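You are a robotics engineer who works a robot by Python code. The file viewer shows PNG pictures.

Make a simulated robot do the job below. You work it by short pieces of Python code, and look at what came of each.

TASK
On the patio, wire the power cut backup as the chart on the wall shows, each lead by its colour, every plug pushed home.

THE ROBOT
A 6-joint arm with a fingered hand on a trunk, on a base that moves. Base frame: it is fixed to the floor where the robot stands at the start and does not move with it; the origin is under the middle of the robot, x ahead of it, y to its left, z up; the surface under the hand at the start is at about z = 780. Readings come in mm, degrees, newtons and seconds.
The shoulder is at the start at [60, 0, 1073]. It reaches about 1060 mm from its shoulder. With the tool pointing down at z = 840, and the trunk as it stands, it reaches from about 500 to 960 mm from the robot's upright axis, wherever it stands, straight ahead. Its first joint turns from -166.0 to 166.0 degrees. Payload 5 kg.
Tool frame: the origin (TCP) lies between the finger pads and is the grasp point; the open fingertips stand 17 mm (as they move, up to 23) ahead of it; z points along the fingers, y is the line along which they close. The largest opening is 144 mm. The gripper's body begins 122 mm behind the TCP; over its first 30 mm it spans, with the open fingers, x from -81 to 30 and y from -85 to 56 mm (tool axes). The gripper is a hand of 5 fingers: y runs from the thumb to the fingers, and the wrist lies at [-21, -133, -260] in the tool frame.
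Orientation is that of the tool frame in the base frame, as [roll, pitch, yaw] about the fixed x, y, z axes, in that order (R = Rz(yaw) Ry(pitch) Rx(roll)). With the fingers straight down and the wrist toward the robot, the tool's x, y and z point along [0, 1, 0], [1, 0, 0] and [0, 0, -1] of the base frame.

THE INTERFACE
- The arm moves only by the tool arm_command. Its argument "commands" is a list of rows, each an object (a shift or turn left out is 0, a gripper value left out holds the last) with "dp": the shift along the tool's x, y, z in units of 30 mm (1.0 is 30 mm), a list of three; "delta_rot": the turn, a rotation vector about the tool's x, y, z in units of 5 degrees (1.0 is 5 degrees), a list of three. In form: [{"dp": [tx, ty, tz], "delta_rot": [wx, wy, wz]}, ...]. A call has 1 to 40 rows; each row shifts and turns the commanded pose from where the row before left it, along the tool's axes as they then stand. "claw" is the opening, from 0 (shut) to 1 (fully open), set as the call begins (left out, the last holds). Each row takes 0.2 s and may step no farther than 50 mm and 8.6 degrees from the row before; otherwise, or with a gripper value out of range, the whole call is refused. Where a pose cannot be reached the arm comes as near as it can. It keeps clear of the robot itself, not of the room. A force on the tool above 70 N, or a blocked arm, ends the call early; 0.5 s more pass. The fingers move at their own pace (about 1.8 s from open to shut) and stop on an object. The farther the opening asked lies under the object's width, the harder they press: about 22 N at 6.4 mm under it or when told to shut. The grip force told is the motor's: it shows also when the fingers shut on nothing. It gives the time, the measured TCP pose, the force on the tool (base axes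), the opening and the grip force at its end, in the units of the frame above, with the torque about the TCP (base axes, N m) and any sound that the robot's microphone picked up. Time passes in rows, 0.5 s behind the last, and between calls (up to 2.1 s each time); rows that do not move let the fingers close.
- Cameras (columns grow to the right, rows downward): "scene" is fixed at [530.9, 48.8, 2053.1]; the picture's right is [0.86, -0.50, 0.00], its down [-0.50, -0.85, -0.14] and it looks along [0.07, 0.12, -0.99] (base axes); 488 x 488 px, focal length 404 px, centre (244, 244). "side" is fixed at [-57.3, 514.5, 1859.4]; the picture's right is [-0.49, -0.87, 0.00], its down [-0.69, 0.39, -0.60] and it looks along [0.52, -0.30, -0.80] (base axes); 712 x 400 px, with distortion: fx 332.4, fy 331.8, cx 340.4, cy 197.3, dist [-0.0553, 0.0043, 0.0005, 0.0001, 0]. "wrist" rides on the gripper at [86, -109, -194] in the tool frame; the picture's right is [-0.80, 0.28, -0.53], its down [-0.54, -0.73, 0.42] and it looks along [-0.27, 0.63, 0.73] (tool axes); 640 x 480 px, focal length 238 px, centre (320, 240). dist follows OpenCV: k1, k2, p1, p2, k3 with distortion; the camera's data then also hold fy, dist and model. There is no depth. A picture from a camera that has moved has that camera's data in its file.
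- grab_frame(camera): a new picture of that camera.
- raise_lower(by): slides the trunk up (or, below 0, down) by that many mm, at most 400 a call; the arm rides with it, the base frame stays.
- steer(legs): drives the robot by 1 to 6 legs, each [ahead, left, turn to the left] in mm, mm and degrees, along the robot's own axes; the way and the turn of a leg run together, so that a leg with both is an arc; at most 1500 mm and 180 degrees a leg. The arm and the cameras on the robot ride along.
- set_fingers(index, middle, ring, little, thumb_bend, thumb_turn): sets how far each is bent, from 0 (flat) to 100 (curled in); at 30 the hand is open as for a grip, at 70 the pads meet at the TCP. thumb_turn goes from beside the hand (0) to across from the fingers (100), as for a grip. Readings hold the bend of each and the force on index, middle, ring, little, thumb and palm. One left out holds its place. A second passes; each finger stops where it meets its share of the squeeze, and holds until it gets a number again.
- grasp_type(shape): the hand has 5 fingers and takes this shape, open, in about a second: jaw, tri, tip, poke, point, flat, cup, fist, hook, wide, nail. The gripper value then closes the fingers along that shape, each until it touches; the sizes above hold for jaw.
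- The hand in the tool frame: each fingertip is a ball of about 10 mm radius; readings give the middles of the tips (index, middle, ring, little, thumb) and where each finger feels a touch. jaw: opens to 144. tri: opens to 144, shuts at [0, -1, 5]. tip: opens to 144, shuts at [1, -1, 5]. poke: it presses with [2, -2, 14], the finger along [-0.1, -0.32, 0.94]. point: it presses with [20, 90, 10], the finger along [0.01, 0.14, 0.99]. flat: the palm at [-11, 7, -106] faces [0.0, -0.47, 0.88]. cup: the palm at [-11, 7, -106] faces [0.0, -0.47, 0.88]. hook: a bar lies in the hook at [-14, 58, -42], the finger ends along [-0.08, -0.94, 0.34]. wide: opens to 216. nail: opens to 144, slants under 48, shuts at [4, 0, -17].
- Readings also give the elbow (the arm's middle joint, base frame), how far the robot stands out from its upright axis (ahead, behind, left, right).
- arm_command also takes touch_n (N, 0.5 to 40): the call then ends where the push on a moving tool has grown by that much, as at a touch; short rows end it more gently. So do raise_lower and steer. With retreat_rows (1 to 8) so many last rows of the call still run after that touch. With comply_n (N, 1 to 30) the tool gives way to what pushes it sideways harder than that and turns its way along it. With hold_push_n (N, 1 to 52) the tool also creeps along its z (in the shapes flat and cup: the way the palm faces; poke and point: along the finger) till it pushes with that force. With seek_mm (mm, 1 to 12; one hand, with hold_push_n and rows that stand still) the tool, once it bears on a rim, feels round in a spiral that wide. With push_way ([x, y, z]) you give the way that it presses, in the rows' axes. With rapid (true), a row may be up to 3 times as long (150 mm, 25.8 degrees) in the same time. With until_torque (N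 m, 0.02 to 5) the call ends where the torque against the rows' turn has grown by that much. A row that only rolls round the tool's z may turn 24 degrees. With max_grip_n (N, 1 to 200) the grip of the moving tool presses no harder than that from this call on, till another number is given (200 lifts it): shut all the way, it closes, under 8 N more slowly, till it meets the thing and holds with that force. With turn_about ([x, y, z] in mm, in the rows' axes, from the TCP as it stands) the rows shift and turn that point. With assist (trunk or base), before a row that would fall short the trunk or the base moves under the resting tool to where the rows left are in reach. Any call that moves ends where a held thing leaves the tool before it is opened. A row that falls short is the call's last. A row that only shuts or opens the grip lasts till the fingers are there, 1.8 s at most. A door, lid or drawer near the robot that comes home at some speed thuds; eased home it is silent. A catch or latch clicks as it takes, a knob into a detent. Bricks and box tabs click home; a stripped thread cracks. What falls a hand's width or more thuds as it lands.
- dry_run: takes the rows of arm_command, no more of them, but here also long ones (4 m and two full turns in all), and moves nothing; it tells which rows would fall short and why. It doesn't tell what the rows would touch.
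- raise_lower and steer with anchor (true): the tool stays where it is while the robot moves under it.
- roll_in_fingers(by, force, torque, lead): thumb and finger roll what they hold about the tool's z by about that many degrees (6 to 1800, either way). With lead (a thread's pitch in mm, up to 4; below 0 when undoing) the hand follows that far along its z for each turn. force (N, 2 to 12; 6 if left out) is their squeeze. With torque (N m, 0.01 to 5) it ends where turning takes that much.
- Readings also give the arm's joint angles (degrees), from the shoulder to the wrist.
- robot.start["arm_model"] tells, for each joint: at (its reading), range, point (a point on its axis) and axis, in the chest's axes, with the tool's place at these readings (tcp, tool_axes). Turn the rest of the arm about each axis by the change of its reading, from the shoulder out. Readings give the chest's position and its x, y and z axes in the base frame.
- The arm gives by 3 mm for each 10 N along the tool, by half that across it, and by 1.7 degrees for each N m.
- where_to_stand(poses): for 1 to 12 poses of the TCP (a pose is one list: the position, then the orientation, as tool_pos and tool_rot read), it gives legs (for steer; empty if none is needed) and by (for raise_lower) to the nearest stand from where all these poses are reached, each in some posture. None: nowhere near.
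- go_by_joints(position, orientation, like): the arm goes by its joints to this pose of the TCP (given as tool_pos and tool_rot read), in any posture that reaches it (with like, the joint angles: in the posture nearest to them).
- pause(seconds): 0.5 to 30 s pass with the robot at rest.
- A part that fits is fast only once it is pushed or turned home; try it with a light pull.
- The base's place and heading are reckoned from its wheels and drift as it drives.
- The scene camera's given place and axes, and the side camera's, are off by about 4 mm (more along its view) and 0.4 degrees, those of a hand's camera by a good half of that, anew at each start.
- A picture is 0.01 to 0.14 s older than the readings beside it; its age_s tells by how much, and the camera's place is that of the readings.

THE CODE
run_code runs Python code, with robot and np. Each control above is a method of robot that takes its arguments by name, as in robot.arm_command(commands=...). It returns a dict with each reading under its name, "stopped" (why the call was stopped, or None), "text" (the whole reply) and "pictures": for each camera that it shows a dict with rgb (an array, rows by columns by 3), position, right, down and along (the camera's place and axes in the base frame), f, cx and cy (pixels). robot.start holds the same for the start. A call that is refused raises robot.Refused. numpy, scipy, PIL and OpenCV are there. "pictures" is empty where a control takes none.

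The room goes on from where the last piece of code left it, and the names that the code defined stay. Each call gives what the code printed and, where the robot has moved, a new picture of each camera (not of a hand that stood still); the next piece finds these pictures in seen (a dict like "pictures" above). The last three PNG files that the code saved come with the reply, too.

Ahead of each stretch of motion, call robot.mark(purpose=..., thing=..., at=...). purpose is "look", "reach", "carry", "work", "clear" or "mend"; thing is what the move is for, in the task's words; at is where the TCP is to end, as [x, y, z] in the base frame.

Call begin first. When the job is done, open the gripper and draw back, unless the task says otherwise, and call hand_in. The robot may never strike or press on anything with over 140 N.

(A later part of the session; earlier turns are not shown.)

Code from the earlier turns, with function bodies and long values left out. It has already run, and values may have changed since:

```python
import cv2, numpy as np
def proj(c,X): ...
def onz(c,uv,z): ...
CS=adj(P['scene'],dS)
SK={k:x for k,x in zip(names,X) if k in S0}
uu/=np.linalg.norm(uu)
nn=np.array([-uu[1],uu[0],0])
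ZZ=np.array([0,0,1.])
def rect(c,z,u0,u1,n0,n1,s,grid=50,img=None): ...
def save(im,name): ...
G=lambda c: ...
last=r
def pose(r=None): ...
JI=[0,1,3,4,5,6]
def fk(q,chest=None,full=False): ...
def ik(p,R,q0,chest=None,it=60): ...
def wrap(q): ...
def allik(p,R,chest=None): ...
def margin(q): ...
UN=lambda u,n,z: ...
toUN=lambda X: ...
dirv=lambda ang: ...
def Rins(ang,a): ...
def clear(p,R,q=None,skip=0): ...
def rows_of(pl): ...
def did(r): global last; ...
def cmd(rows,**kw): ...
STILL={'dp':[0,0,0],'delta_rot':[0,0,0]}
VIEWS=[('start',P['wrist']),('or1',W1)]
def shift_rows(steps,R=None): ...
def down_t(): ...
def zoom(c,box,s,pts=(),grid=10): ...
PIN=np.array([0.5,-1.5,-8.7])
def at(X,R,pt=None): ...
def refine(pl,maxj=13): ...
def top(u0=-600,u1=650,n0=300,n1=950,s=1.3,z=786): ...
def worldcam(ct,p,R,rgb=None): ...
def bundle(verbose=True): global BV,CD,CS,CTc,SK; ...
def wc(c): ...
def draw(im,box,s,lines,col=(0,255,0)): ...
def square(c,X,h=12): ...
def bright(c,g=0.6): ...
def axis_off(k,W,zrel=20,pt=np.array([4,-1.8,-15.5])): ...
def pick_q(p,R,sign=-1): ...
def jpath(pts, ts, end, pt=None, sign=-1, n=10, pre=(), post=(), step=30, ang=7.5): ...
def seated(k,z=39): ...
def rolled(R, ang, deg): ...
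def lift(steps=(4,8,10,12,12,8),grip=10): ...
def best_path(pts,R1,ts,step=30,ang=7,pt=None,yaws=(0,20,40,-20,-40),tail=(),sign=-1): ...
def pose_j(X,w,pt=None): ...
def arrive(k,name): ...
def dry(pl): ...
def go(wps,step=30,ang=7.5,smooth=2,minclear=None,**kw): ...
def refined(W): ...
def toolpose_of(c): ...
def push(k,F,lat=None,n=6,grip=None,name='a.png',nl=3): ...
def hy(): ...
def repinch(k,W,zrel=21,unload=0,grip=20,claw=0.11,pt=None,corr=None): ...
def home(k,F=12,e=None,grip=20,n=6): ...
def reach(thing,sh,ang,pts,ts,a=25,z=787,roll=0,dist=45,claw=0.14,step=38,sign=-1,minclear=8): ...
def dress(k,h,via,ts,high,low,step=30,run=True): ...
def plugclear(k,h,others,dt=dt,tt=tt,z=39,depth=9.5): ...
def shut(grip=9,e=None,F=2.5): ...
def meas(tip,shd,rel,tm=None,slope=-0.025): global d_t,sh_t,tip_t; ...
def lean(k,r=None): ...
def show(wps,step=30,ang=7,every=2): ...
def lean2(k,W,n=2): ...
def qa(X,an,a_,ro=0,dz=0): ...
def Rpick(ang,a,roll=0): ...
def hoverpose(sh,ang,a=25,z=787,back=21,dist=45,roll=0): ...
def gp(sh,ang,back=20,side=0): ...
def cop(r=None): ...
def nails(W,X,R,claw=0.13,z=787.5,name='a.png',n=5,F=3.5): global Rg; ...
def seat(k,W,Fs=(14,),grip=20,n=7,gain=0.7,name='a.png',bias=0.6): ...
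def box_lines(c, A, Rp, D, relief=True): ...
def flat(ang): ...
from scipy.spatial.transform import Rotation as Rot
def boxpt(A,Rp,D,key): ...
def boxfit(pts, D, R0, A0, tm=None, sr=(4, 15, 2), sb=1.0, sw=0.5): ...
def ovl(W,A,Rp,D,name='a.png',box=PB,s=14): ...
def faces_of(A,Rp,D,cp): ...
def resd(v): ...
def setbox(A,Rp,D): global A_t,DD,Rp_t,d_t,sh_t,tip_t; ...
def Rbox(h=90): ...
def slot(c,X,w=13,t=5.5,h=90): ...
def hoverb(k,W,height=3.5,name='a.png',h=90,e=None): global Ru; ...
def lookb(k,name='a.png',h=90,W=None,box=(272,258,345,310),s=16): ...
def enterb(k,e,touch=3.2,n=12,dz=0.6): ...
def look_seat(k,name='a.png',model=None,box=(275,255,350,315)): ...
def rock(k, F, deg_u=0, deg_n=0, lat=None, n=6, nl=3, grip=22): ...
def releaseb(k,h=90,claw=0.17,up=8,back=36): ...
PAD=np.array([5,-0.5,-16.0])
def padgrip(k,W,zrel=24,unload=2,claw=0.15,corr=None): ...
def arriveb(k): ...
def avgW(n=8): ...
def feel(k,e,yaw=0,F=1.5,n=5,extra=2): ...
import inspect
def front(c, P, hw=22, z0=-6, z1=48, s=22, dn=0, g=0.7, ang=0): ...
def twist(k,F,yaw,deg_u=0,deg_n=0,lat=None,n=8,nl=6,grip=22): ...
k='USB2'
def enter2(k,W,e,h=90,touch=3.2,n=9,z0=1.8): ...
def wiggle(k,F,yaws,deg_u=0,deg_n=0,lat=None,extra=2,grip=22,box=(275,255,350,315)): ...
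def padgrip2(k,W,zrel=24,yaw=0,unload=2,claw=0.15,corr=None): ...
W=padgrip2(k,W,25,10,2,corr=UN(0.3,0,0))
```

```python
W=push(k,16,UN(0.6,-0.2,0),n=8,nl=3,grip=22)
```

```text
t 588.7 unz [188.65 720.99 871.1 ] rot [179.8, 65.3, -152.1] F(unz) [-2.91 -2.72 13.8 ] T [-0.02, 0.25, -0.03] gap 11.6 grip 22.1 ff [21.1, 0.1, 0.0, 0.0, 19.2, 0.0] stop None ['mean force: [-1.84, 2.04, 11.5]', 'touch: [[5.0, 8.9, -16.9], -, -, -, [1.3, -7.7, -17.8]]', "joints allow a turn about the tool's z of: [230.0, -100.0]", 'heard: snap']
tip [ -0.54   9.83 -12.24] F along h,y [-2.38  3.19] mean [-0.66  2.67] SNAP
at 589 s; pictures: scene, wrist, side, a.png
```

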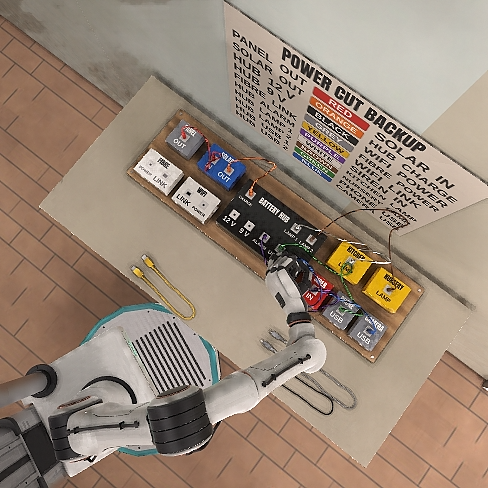

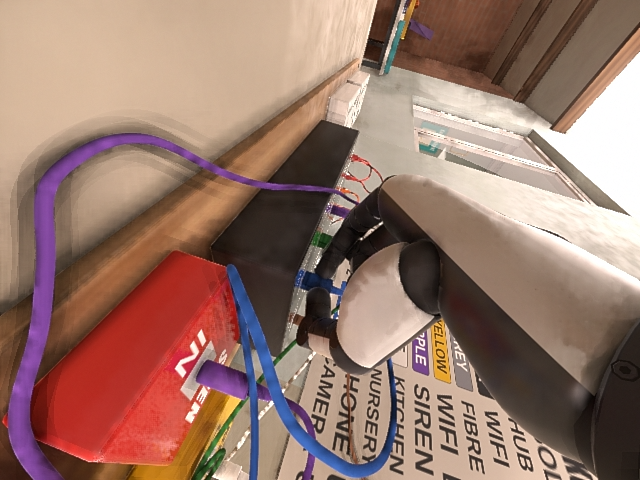

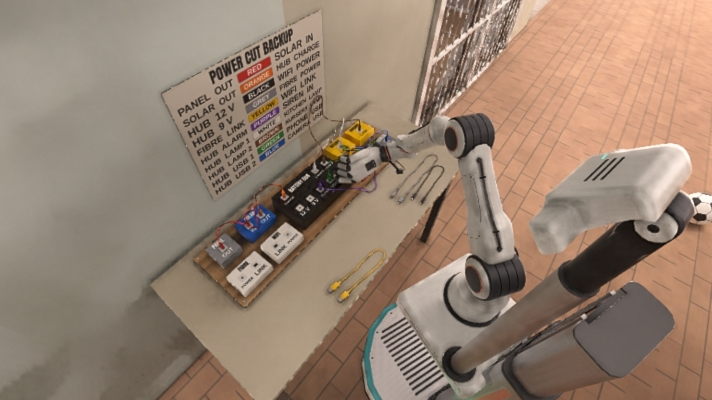

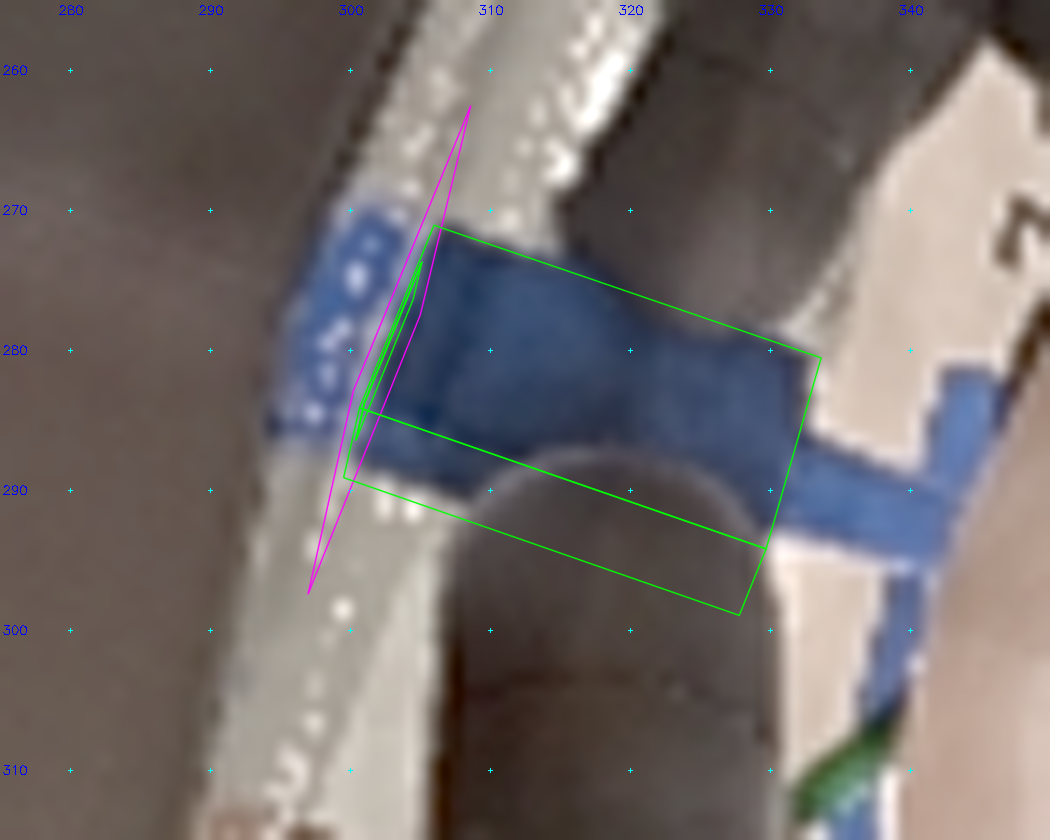

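```python
hd=dirv(92); robot.mark(purpose='clear',thing='blue plug in HUB USB 2',at=(pose()[0]-50*hd+28*ZZ).round().tolist())
r=cmd(shift_rows([2.5*ZZ-1*hd,4*ZZ-3*hd,3*ZZ-7*hd,2*ZZ-11*hd,6*ZZ-13*hd,10*ZZ-15*hd]),claw=0.165)
seated(k); W=look_seat(k,box=(245,215,345,315))
save(rect(CS,786,-230,80,330,520,5,grid=20,img=np.mean([G('scene')['rgb'] for i in range(8)],0).astype(np.uint8)),'b.png')
save(top(),'c.png')
```

```text
t 590.4 unz [191.87 670.86 890.5 ] rot [179.8, 65.2, -152.2] F(unz) [-0.67 -0.6   0.  ] T [0.0, 0.04, 0.0] gap 23.3 grip 0.1 ff [0.0, 0.1, 0.0, 0.1, 0.1, 0.0] stop None ["joints allow a turn about the tool's z of: [230.0, -100.0]"]
at 590 s; pictures: scene, wrist, side, a.png, b.png, c.png
```

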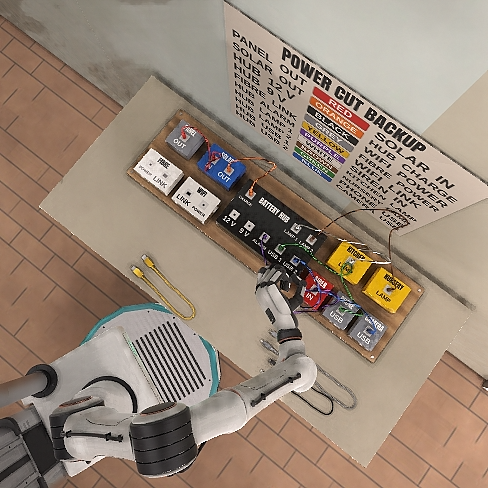

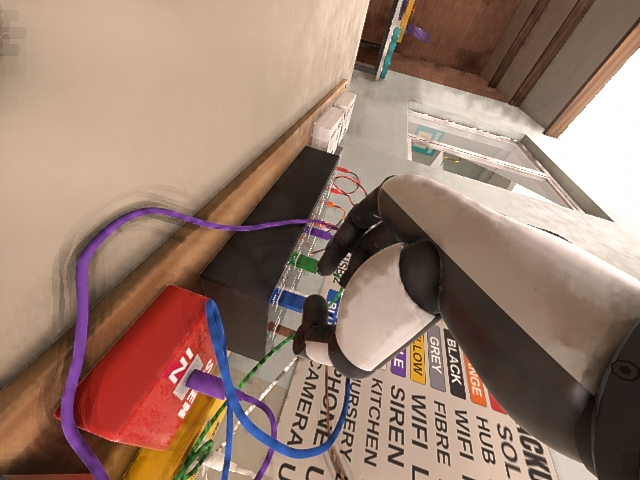

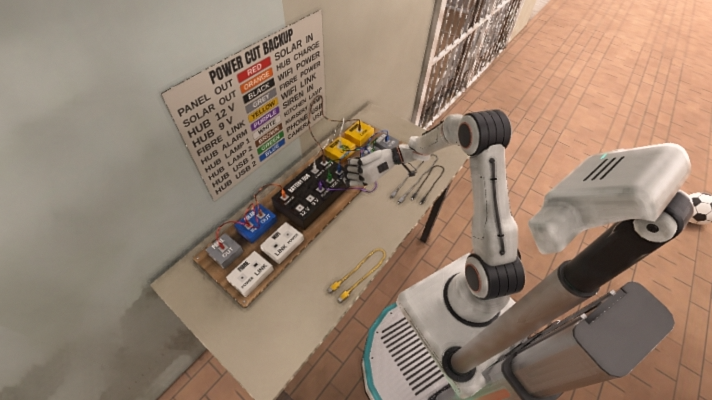

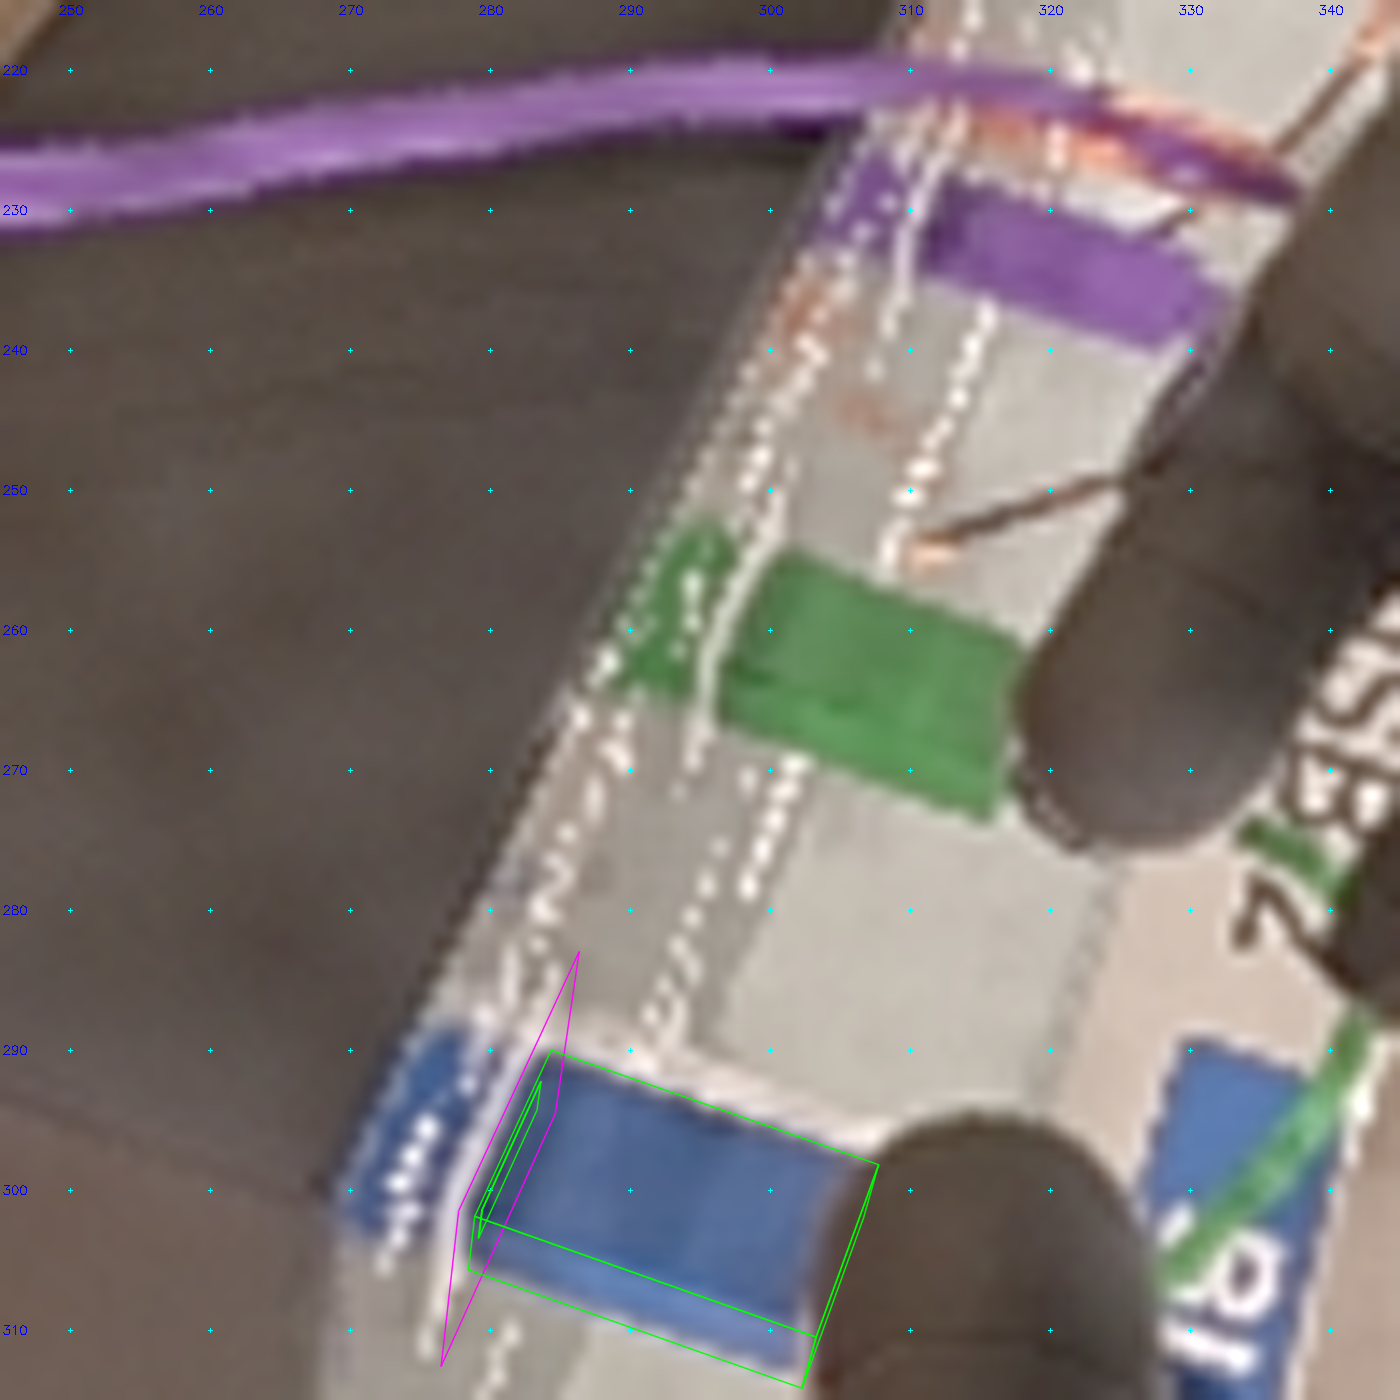

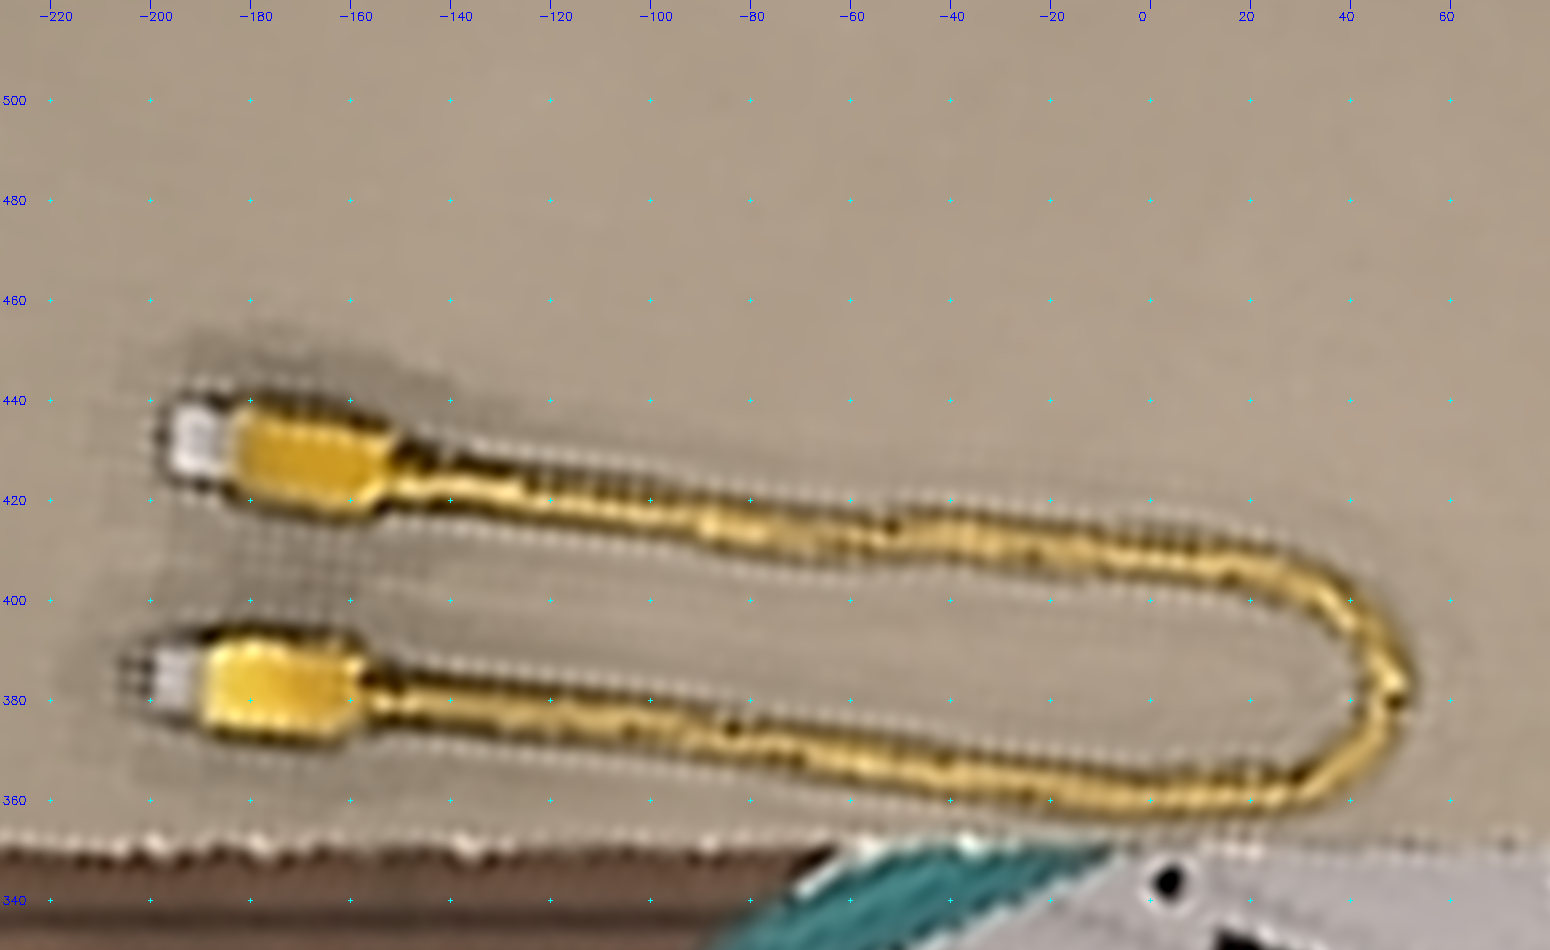

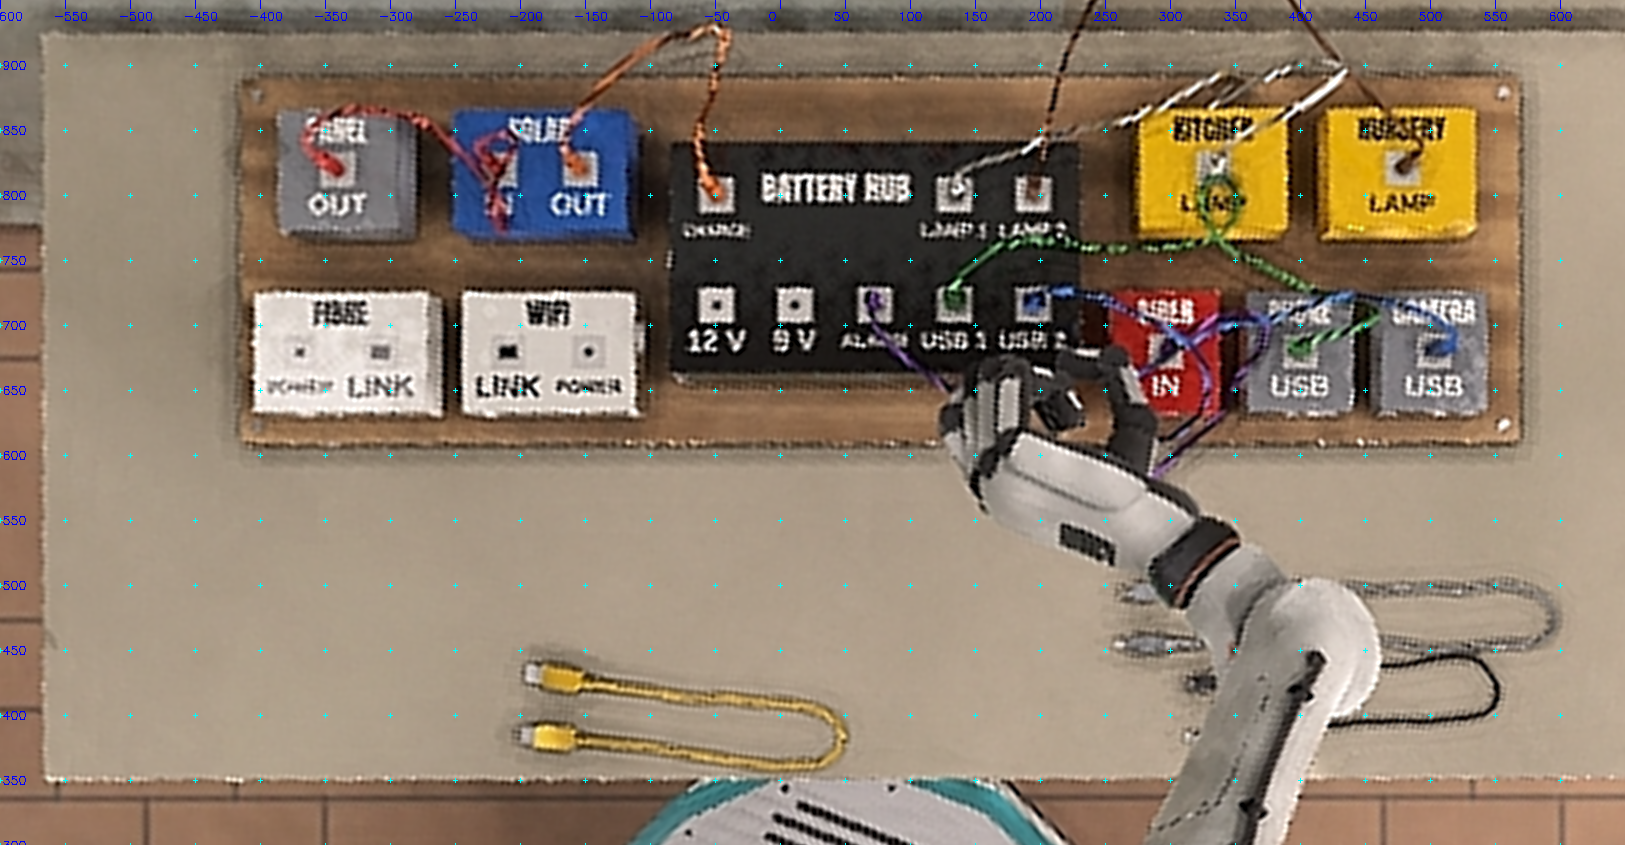

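```python
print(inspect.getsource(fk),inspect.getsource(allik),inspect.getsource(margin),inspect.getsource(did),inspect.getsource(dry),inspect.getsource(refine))
Y1=UN(-164,428,787); Y2=UN(-170,384,787)
for dz in (0,108):
    for a in (12,17,22): print('dz',dz,'a',a,qa(Y1,171,a,3.5,dz),qa(Y2,177,a,3.5,dz))
for du,dn in ((0,80),(0,120),(60,100),(0,150)):
    o=UN(-du,dn,0); print('base',du,-dn,qa(Y1+o,171,22,3.5),qa(Y2+o,177,22,3.5),'grey',qa(UN(303,493,787)+o,180,22,3.5),'black',qa(UN(355,383,787)+o,183,22,3.5))
    for kk,h in (('FLINK',90),('WLINK',90),('FPOW',65),('WPOW',95),('12V',60),('9V',60)):
        q=pick_q(*at(SK[kk]+o+25*ZZ,Rins(h,23))); print('   ',kk,None if q is None else (q[JI].round(),round(margin(q))))
cs=G('side'); print('ball',onz(cs,(699,207),110) if True else '')
```

```text
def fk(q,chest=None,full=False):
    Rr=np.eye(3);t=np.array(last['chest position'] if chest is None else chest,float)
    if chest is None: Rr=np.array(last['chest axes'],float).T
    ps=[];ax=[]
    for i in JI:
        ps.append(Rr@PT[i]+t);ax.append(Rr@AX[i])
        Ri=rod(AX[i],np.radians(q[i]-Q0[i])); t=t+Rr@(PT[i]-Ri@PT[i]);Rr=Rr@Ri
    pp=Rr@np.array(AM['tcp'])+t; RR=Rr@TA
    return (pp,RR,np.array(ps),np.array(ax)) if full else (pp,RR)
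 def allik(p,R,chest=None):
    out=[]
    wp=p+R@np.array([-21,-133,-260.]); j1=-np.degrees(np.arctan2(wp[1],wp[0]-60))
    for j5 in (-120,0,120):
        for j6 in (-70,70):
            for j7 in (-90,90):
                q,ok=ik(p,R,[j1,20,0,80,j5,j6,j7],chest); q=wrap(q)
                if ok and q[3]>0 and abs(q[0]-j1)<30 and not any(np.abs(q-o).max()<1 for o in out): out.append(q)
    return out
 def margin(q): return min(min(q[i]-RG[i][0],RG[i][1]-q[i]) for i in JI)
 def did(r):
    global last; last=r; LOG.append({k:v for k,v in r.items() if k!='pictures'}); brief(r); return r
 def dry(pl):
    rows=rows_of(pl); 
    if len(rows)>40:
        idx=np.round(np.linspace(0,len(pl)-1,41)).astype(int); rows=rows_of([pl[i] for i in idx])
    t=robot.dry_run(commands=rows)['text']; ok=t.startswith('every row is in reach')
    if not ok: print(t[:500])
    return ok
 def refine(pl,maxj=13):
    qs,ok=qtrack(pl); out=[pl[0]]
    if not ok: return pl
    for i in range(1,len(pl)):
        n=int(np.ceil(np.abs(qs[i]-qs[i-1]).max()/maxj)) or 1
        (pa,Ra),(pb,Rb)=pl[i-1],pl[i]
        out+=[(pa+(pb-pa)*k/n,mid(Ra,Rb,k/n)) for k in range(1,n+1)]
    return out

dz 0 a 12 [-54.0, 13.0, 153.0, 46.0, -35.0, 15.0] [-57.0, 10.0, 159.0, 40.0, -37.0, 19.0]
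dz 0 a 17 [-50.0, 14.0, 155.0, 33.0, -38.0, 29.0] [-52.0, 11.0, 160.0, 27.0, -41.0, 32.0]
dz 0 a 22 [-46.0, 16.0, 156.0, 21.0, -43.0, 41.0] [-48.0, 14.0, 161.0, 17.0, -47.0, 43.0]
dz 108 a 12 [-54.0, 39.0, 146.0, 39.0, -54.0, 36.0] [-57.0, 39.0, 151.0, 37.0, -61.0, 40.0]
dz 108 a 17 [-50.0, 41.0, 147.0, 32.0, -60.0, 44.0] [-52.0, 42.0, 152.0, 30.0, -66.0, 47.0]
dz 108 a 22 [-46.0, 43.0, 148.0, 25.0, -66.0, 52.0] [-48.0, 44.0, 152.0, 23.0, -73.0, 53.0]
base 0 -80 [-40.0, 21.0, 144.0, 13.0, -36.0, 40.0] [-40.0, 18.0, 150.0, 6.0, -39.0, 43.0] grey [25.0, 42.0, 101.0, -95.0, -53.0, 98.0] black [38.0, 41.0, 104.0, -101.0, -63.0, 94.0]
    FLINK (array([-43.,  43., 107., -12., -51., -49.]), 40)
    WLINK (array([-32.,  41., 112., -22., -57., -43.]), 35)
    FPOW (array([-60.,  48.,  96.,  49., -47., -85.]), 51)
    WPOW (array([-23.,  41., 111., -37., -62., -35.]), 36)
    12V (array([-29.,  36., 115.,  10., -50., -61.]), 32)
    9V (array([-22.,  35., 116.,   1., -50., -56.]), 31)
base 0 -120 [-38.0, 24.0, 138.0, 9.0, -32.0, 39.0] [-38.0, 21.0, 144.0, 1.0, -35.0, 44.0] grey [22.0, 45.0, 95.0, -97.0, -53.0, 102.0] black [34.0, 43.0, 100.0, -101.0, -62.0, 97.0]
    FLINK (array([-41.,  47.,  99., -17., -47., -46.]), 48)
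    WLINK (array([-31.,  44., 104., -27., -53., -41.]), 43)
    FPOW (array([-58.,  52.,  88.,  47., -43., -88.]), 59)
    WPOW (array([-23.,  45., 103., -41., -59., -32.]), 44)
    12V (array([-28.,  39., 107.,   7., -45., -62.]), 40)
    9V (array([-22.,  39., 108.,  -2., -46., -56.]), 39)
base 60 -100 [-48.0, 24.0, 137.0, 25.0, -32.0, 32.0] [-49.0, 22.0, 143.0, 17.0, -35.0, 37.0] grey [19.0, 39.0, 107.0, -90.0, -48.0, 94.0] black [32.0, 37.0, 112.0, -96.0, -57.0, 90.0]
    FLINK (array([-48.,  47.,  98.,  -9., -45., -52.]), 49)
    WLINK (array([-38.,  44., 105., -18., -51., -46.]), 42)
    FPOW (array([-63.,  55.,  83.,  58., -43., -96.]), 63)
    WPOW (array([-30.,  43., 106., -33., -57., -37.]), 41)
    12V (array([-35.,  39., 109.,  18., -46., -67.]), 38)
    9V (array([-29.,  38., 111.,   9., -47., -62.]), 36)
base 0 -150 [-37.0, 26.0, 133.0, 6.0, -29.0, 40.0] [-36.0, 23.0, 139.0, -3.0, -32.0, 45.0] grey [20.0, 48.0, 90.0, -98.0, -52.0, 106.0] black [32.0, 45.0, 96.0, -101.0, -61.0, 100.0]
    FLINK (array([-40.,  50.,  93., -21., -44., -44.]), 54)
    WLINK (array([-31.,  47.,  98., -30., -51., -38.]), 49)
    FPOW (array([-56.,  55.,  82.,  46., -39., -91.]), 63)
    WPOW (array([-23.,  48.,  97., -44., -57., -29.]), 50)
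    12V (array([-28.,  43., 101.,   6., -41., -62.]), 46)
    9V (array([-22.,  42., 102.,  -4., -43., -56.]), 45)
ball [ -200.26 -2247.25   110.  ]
at 590 s; pictures: none, as the robot has not moved
```

```python
LEAD='yellow'
robot.mark(purpose='reach',thing='yellow lead, near plug',at=UN(-172,384,778).round().tolist())
d=-130*nn; hdg=np.radians(0.2)
r=did(robot.steer(legs=[[float(d[0]*np.cos(hdg)+d[1]*np.sin(hdg)),float(-d[0]*np.sin(hdg)+d[1]*np.cos(hdg)),0]]))
print(r['text'])
print(np.abs(fk(np.array(last['joint angles'],float))[0]-pose()[0]))
```

```text
t 591.7 unz [191.34 539.8  891.1 ] rot [179.0, 65.4, -153.0] F(unz) [0.61 0.19 0.3 ] T [-0.02, 0.01, 0.02] gap 23.6 grip 0.0 ff [0.0, 0.0, 0.1, 0.0, 0.1, 0.0] stop None []
t: 591.7
tool_pos: [572.3, 21.5, 891.1]
tool_rot: [179.0, 65.4, -153.0]
force: [0.4, -0.5, 0.3]
ft_torque: [-0.02, 0.01, 0.02]
finger_gap: 23.6
grasp_force: 0.0
shape: nail
bend: [72.0, 93.0, 95.0, 96.0, 48.0, 100.0]
finger forces: [0.0, 0.0, 0.1, 0.0, 0.1, 0.0]
fingertips: [[2.8, 22.1, -16.4], [-11.2, -5.5, -68.1], [-35.1, -9.8, -79.4], [-50.8, -11.1, -88.4], [2.9, -23.8, -17.9]]
joint angles: [17.5, 38.2, 0.0, 106.3, -72.9, -85.3, -12.0]
elbow: [175.8, -125.0, 1327.6]
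trunk travel left (down, up): [-482.0, 108.0]
robot x, y, heading: [-123.2, -46.9, 0.1]
stands out: [721.0, 319.0, 319.0, 319.0]
chest position: [-121.7, -46.7, 1074.7]
chest axes: [[1.0, -0.0014, -0.0009], [0.0014, 1.0, -0.0001], [0.0009, 0.0001, 1.0]]
[0.48 0.19 2.32]
at 592 s; pictures: scene, wrist, side
```

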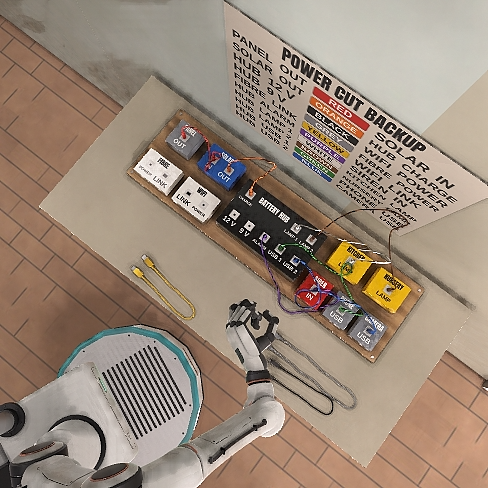

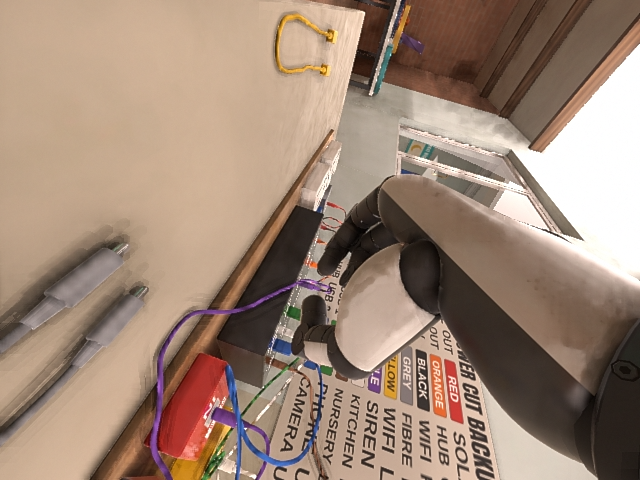

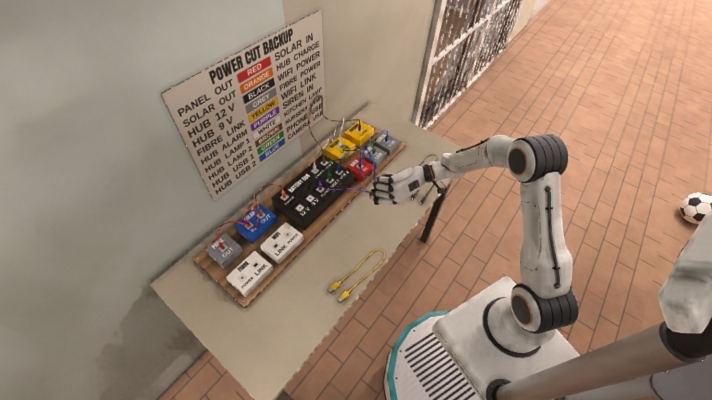

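```python
def allik(p,R,chest=None):
    out=[]; ch=np.array(last['chest position'] if chest is None else chest,float)
    wp=p+R@np.array([-21,-133,-260.])-ch; j1=-np.degrees(np.arctan2(wp[1],wp[0]))
    for j5 in (-120,0,120):
        for j6 in (-70,70):
            for j7 in (-90,90):
                q,ok=ik(p,R,[j1,20,0,80,j5,j6,j7],chest); q=wrap(q)
                if ok and q[3]>0 and abs(q[0]-j1)<30 and not any(np.abs(q-o).max()<1 for o in out): out.append(q)
    return out
sh=(-189.5,384); ang=177.5
print(qa(UN(-169,383,787),ang,22,4.5))
end=hoverpose(sh,ang,22,790,roll=4.5,dist=50)
print(toUN(end[0]+end[1]@PIN),pick_q(*end).round())
wps=jpath([UN(30,490,905),UN(-110,410,870)],[0.45,0.85],end)
show(wps,38,8,1)
```

```text
[-37.0, 22.0, 143.0, -0.0, -36.0, 44.0]
[-171.72  356.81  838.42] [-39.   9.   0. 148.  -2. -27.  43.]
[194. 532. 894.] plug [-0.02  0.02 -1.  ] fingers 96 -25 [ 17.  38. 106. -73. -85. -12.] (90.5, 19)
[188. 530. 895.] plug [-0.05  0.   -1.  ] fingers 96 -25 [ 17.  37. 108. -72. -84. -11.] (92.2, 19)
[175. 527. 896.] plug [-0.1  -0.04 -0.99] fingers 94 -28 [ 16.  35. 111. -69. -82.  -9.] (97.6, 19)
[154. 522. 897.] plug [-0.19 -0.09 -0.98] fingers 91 -31 [ 14.  32. 116. -65. -79.  -6.] (105.7, 5)
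[132. 516. 898.] plug [-0.28 -0.13 -0.95] fingers 90 -35 [ 11.  29. 121. -61. -75.  -3.] (104.7, 5)
[111. 511. 900.] plug [-0.36 -0.17 -0.92] fingers 88 -39 [  9.  26. 125. -57. -72.   0.] (104.1, 5)
[ 88. 505. 901.] plug [-0.45 -0.19 -0.87] fingers 87 -43 [  5.  23. 129. -52. -68.   4.] (104.0, 5)
[ 63. 498. 903.] plug [-0.54 -0.21 -0.81] fingers 87 -47 [  2.  20. 132. -47. -65.   8.] (104.3, 5)
[ 41. 492. 904.] plug [-0.62 -0.21 -0.76] fingers 88 -50 [ -2.  18. 135. -43. -61.  11.] (104.4, 5)
[ 16. 482. 901.] plug [-0.7  -0.21 -0.68] fingers 90 -55 [ -6.  16. 137. -38. -57.  15.] (101.8, 5)
[ -7. 469. 896.] plug [-0.77 -0.2  -0.6 ] fingers 94 -59 [ -9.  14. 140. -34. -53.  18.] (96.8, 5)
[-27. 457. 891.] plug [-0.83 -0.19 -0.53] fingers 98 -62 [-13.  12. 142. -29. -50.  22.] (92.7, 5)
[-51. 444. 885.] plug [-0.88 -0.16 -0.44] fingers 106 -65 [-17.  11. 144. -25. -46.  25.] (88.3, 5)
[-75. 430. 879.] plug [-0.93 -0.12 -0.35] fingers 116 -68 [-21.  10. 145. -20. -42.  29.] (84.5, 5)
[-96. 418. 873.] plug [-0.96 -0.08 -0.27] fingers 126 -69 [-25.   9. 146. -16. -38.  32.] (81.3, 5)
[-121.  400.  864.] plug [-0.98 -0.03 -0.19] fingers 140 -70 [-30.   9. 147. -11. -35.  36.] (75.4, 5)
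[-147.  378.  851.] plug [-0.99  0.01 -0.12] fingers 155 -69 [-34.   9. 148.  -6. -31.  39.] (67.2, 1)
[-164.  363.  842.] plug [-1.    0.05 -0.08] fingers 163 -68 [-37.   9. 148.  -3. -28.  42.] (59.3, 1)
[-172.  357.  838.] plug [-1.    0.06 -0.07] fingers 167 -68 [-39.   9. 148.  -2. -27.  43.] (56.3, 1)
rows 18 ik True margin -1 jump 5 |j6|min 27 clear (56.3, 1) end [-39.   9. 148.  -2. -27.  43.]
at 592 s; pictures: none, as the robot has not moved
```

```python
Rg=Rpick(ang,20,4.5)
end=at(UN(-158,375,830),Rg); print(pick_q(*end).round())
cw=worldcam(CTc,*end,W['rgb']); print(proj(cw,[UN(-201,384,788),UN(-189,384,790),UN(-160,383,790)]))
wps=jpath([UN(30,495,905),UN(-100,425,870)],[0.45,0.85],end)
show(wps,38,8,3)
```

```text
[-37.  12.   0. 145.  -3. -27.  40.]
[[273.94 288.97]
 [284.58 291.7 ]
 [309.44 301.21]]
[194. 532. 894.] plug [-0.02  0.02 -1.  ] fingers 96 -25 [ 17.  38. 106. -73. -85. -12.] (90.5, 19)
[150. 522. 897.] plug [-0.2  -0.1  -0.98] fingers 91 -32 [ 13.  32. 117. -64. -78.  -6.] (105.7, 5)
[ 78. 506. 902.] plug [-0.47 -0.2  -0.86] fingers 87 -44 [  4.  22. 129. -51. -67.   5.] (104.5, 5)
[  5. 482. 898.] plug [-0.72 -0.21 -0.66] fingers 91 -56 [ -8.  15. 138. -36. -54.  16.] (99.3, 5)
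[-61. 446. 880.] plug [-0.91 -0.13 -0.4 ] fingers 109 -67 [-20.  11. 143. -22. -42.  26.] (85.5, 5)
[-131.  398.  848.] plug [-0.99  0.01 -0.16] fingers 149 -71 [-32.  11. 145.  -7. -30.  37.] (63.5, 5)
rows 17 ik True margin 2 jump 5 |j6|min 27 clear (47.5, 1) end [-37.  12. 145.  -3. -27.  40.]
at 592 s; pictures: none, as the robot has not moved
```

```python
robot.mark(purpose='reach',thing='yellow lead, near plug',at=UN(-172,384,778).round().tolist())
r=go(wps,step=38,ang=8,claw=0.16,minclear=20)
W=avgW(6); VIEWS.append(('yellow1',W)); c=wc(W)
save(rect(c,792,-225,-115,355,455,10,grid=10),'a.png')
box=(0,20,420,220); im=zoom(W,box,3.6,grid=0); draw(im,box,3.6,[square(c,SK[kk]) for kk in ('FPOW','FLINK','WLINK','WPOW','12V','9V','ALARM')],(255,0,255)); save(im,'b.png')
save(zoom(bright(W,.85),(250,220,350,320),12),'c.png')
```

```text
rows 17 ik True margin 2 jump 5 |j6|min 27 clear (47.5, 1) end [-37.  12. 145.  -3. -27.  40.]
t 596.3 unz [-161.35  378.74  820.4 ] rot [175.3, -19.8, 110.9] F(unz) [-0.56 -0.32 -0.8 ] T [-0.01, 0.02, 0.03] gap 23.2 grip 0.1 ff [0.0, 0.1, 0.0, 0.0, 0.1, 0.0] stop None ["joints allow a turn about the tool's z of: [10.0, -230.0]"]
at 596 s; pictures: scene, wrist, side, a.png, b.png, c.png
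```

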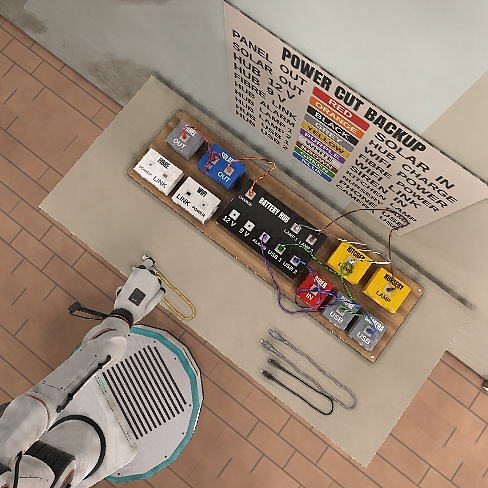

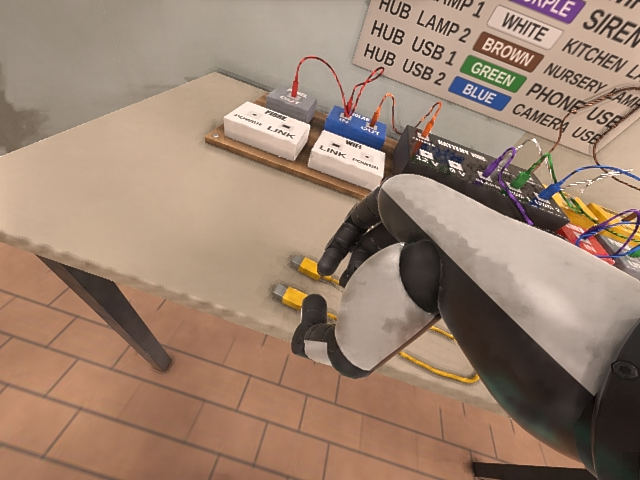

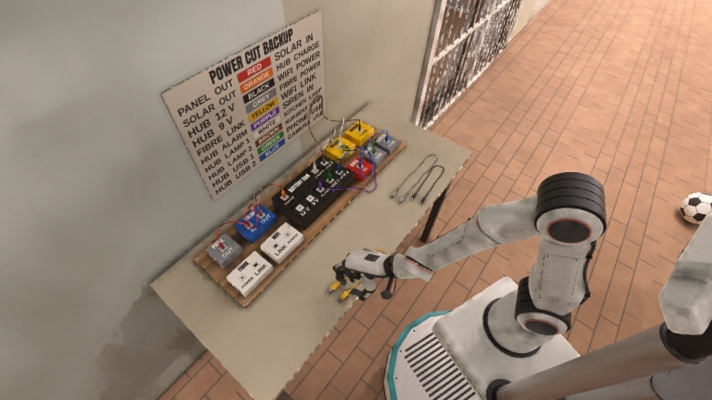

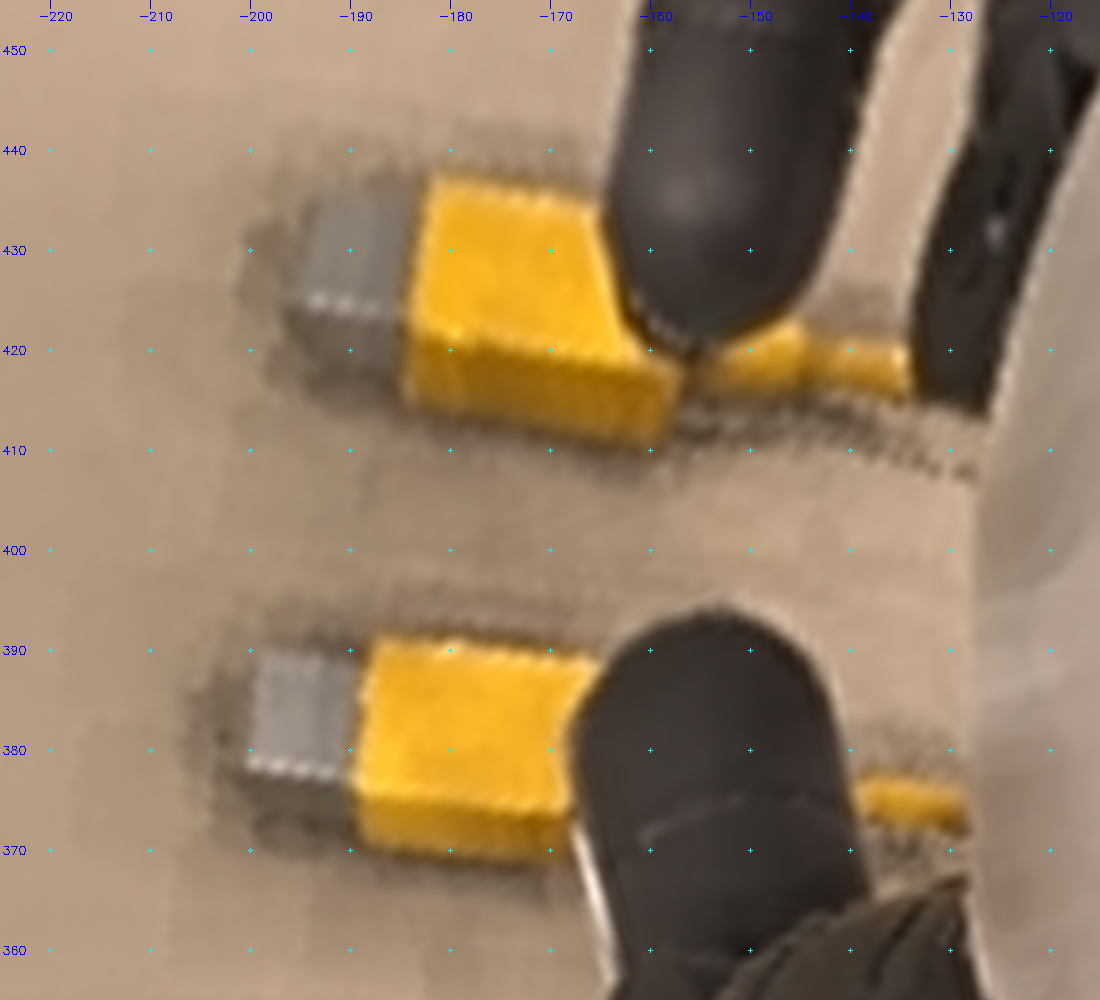

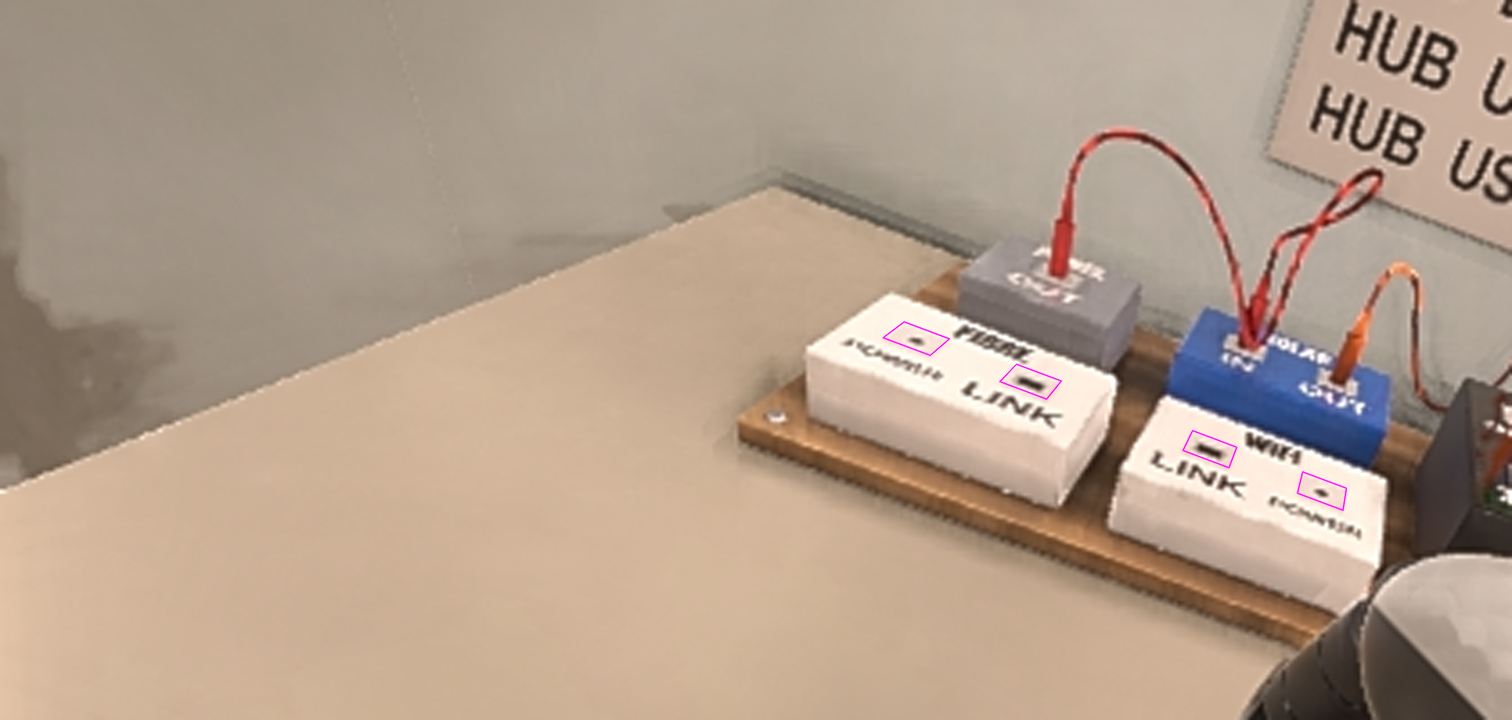

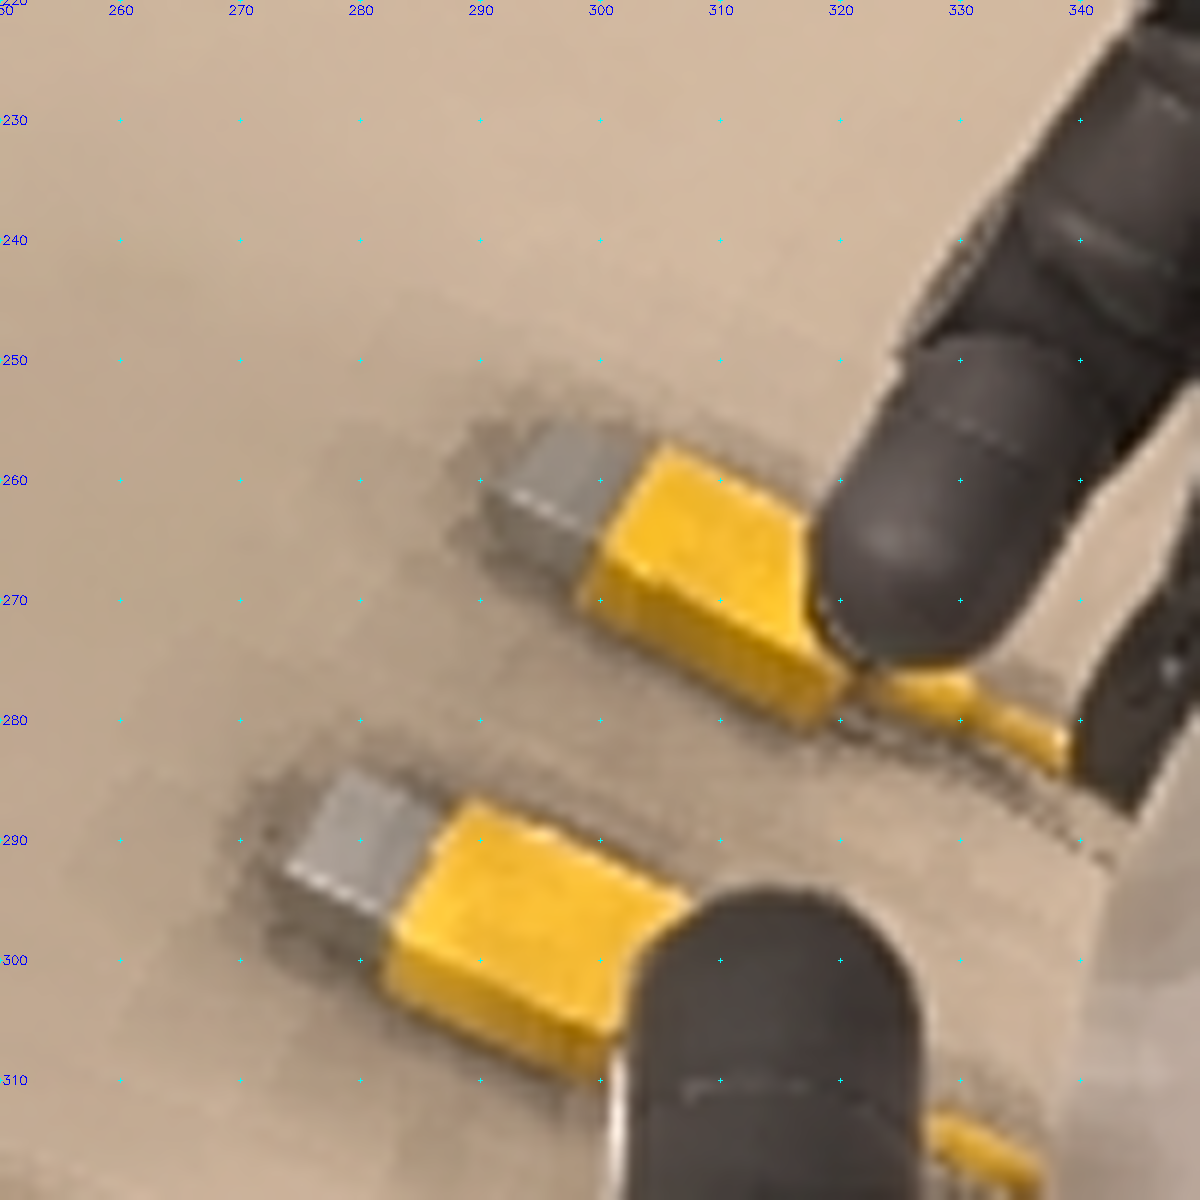

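```python
RJ=dict(L=27.3,W=15.3,T=12.0,l=10.8,w=11.7,t=8.2); DD=RJ
print(toUN(c['position']))
sh=(-188.6,383.4); ang=174.8
W=nails(W,gp(sh,ang,20,-0.8),Rpick(ang,20,4.5),claw=0.157,F=2.5,z=788)
```

```text
[-181.27  256.17 1023.42]
rows 6 ik True margin 2 jump 4 |j6|min 27 clear (5.5, 1) end [-40.  21. 143.  10. -35.  37.]
t 597.9 unz [-171.35  380.67  780.1 ] rot [175.3, -19.9, 108.1] F(unz) [ 0.41 -0.59  0.4 ] T [0.01, 0.0, -0.02] gap 23.2 grip 0.1 ff [0.0, 0.0, 0.1, 0.1, 0.0, 0.0] stop None ["joints allow a turn about the tool's z of: [20.0, -230.0]"]
t 599.4 unz [-170.14  381.27  777.1 ] rot [175.2, -19.9, 108.1] F(unz) [-0.93 -0.17  3.  ] T [0.0, -0.08, 0.02] gap 23.7 grip 0.0 ff [2.7, 0.0, 0.0, 0.0, 0.1, 0.0] stop None ['mean force: [-0.35, -0.21, 1.6]', 'touch: [[-1.0, 39.7, -13.4], -, -, -, -]', "joints allow a turn about the tool's z of: [20.0, -230.0]"]
pin [-167.37  378.75  785.09] cop (array([-8., 25., -1.]), array([-160.,  406.,  777.]))
at 600 s; pictures: scene, wrist, side, a.png
```

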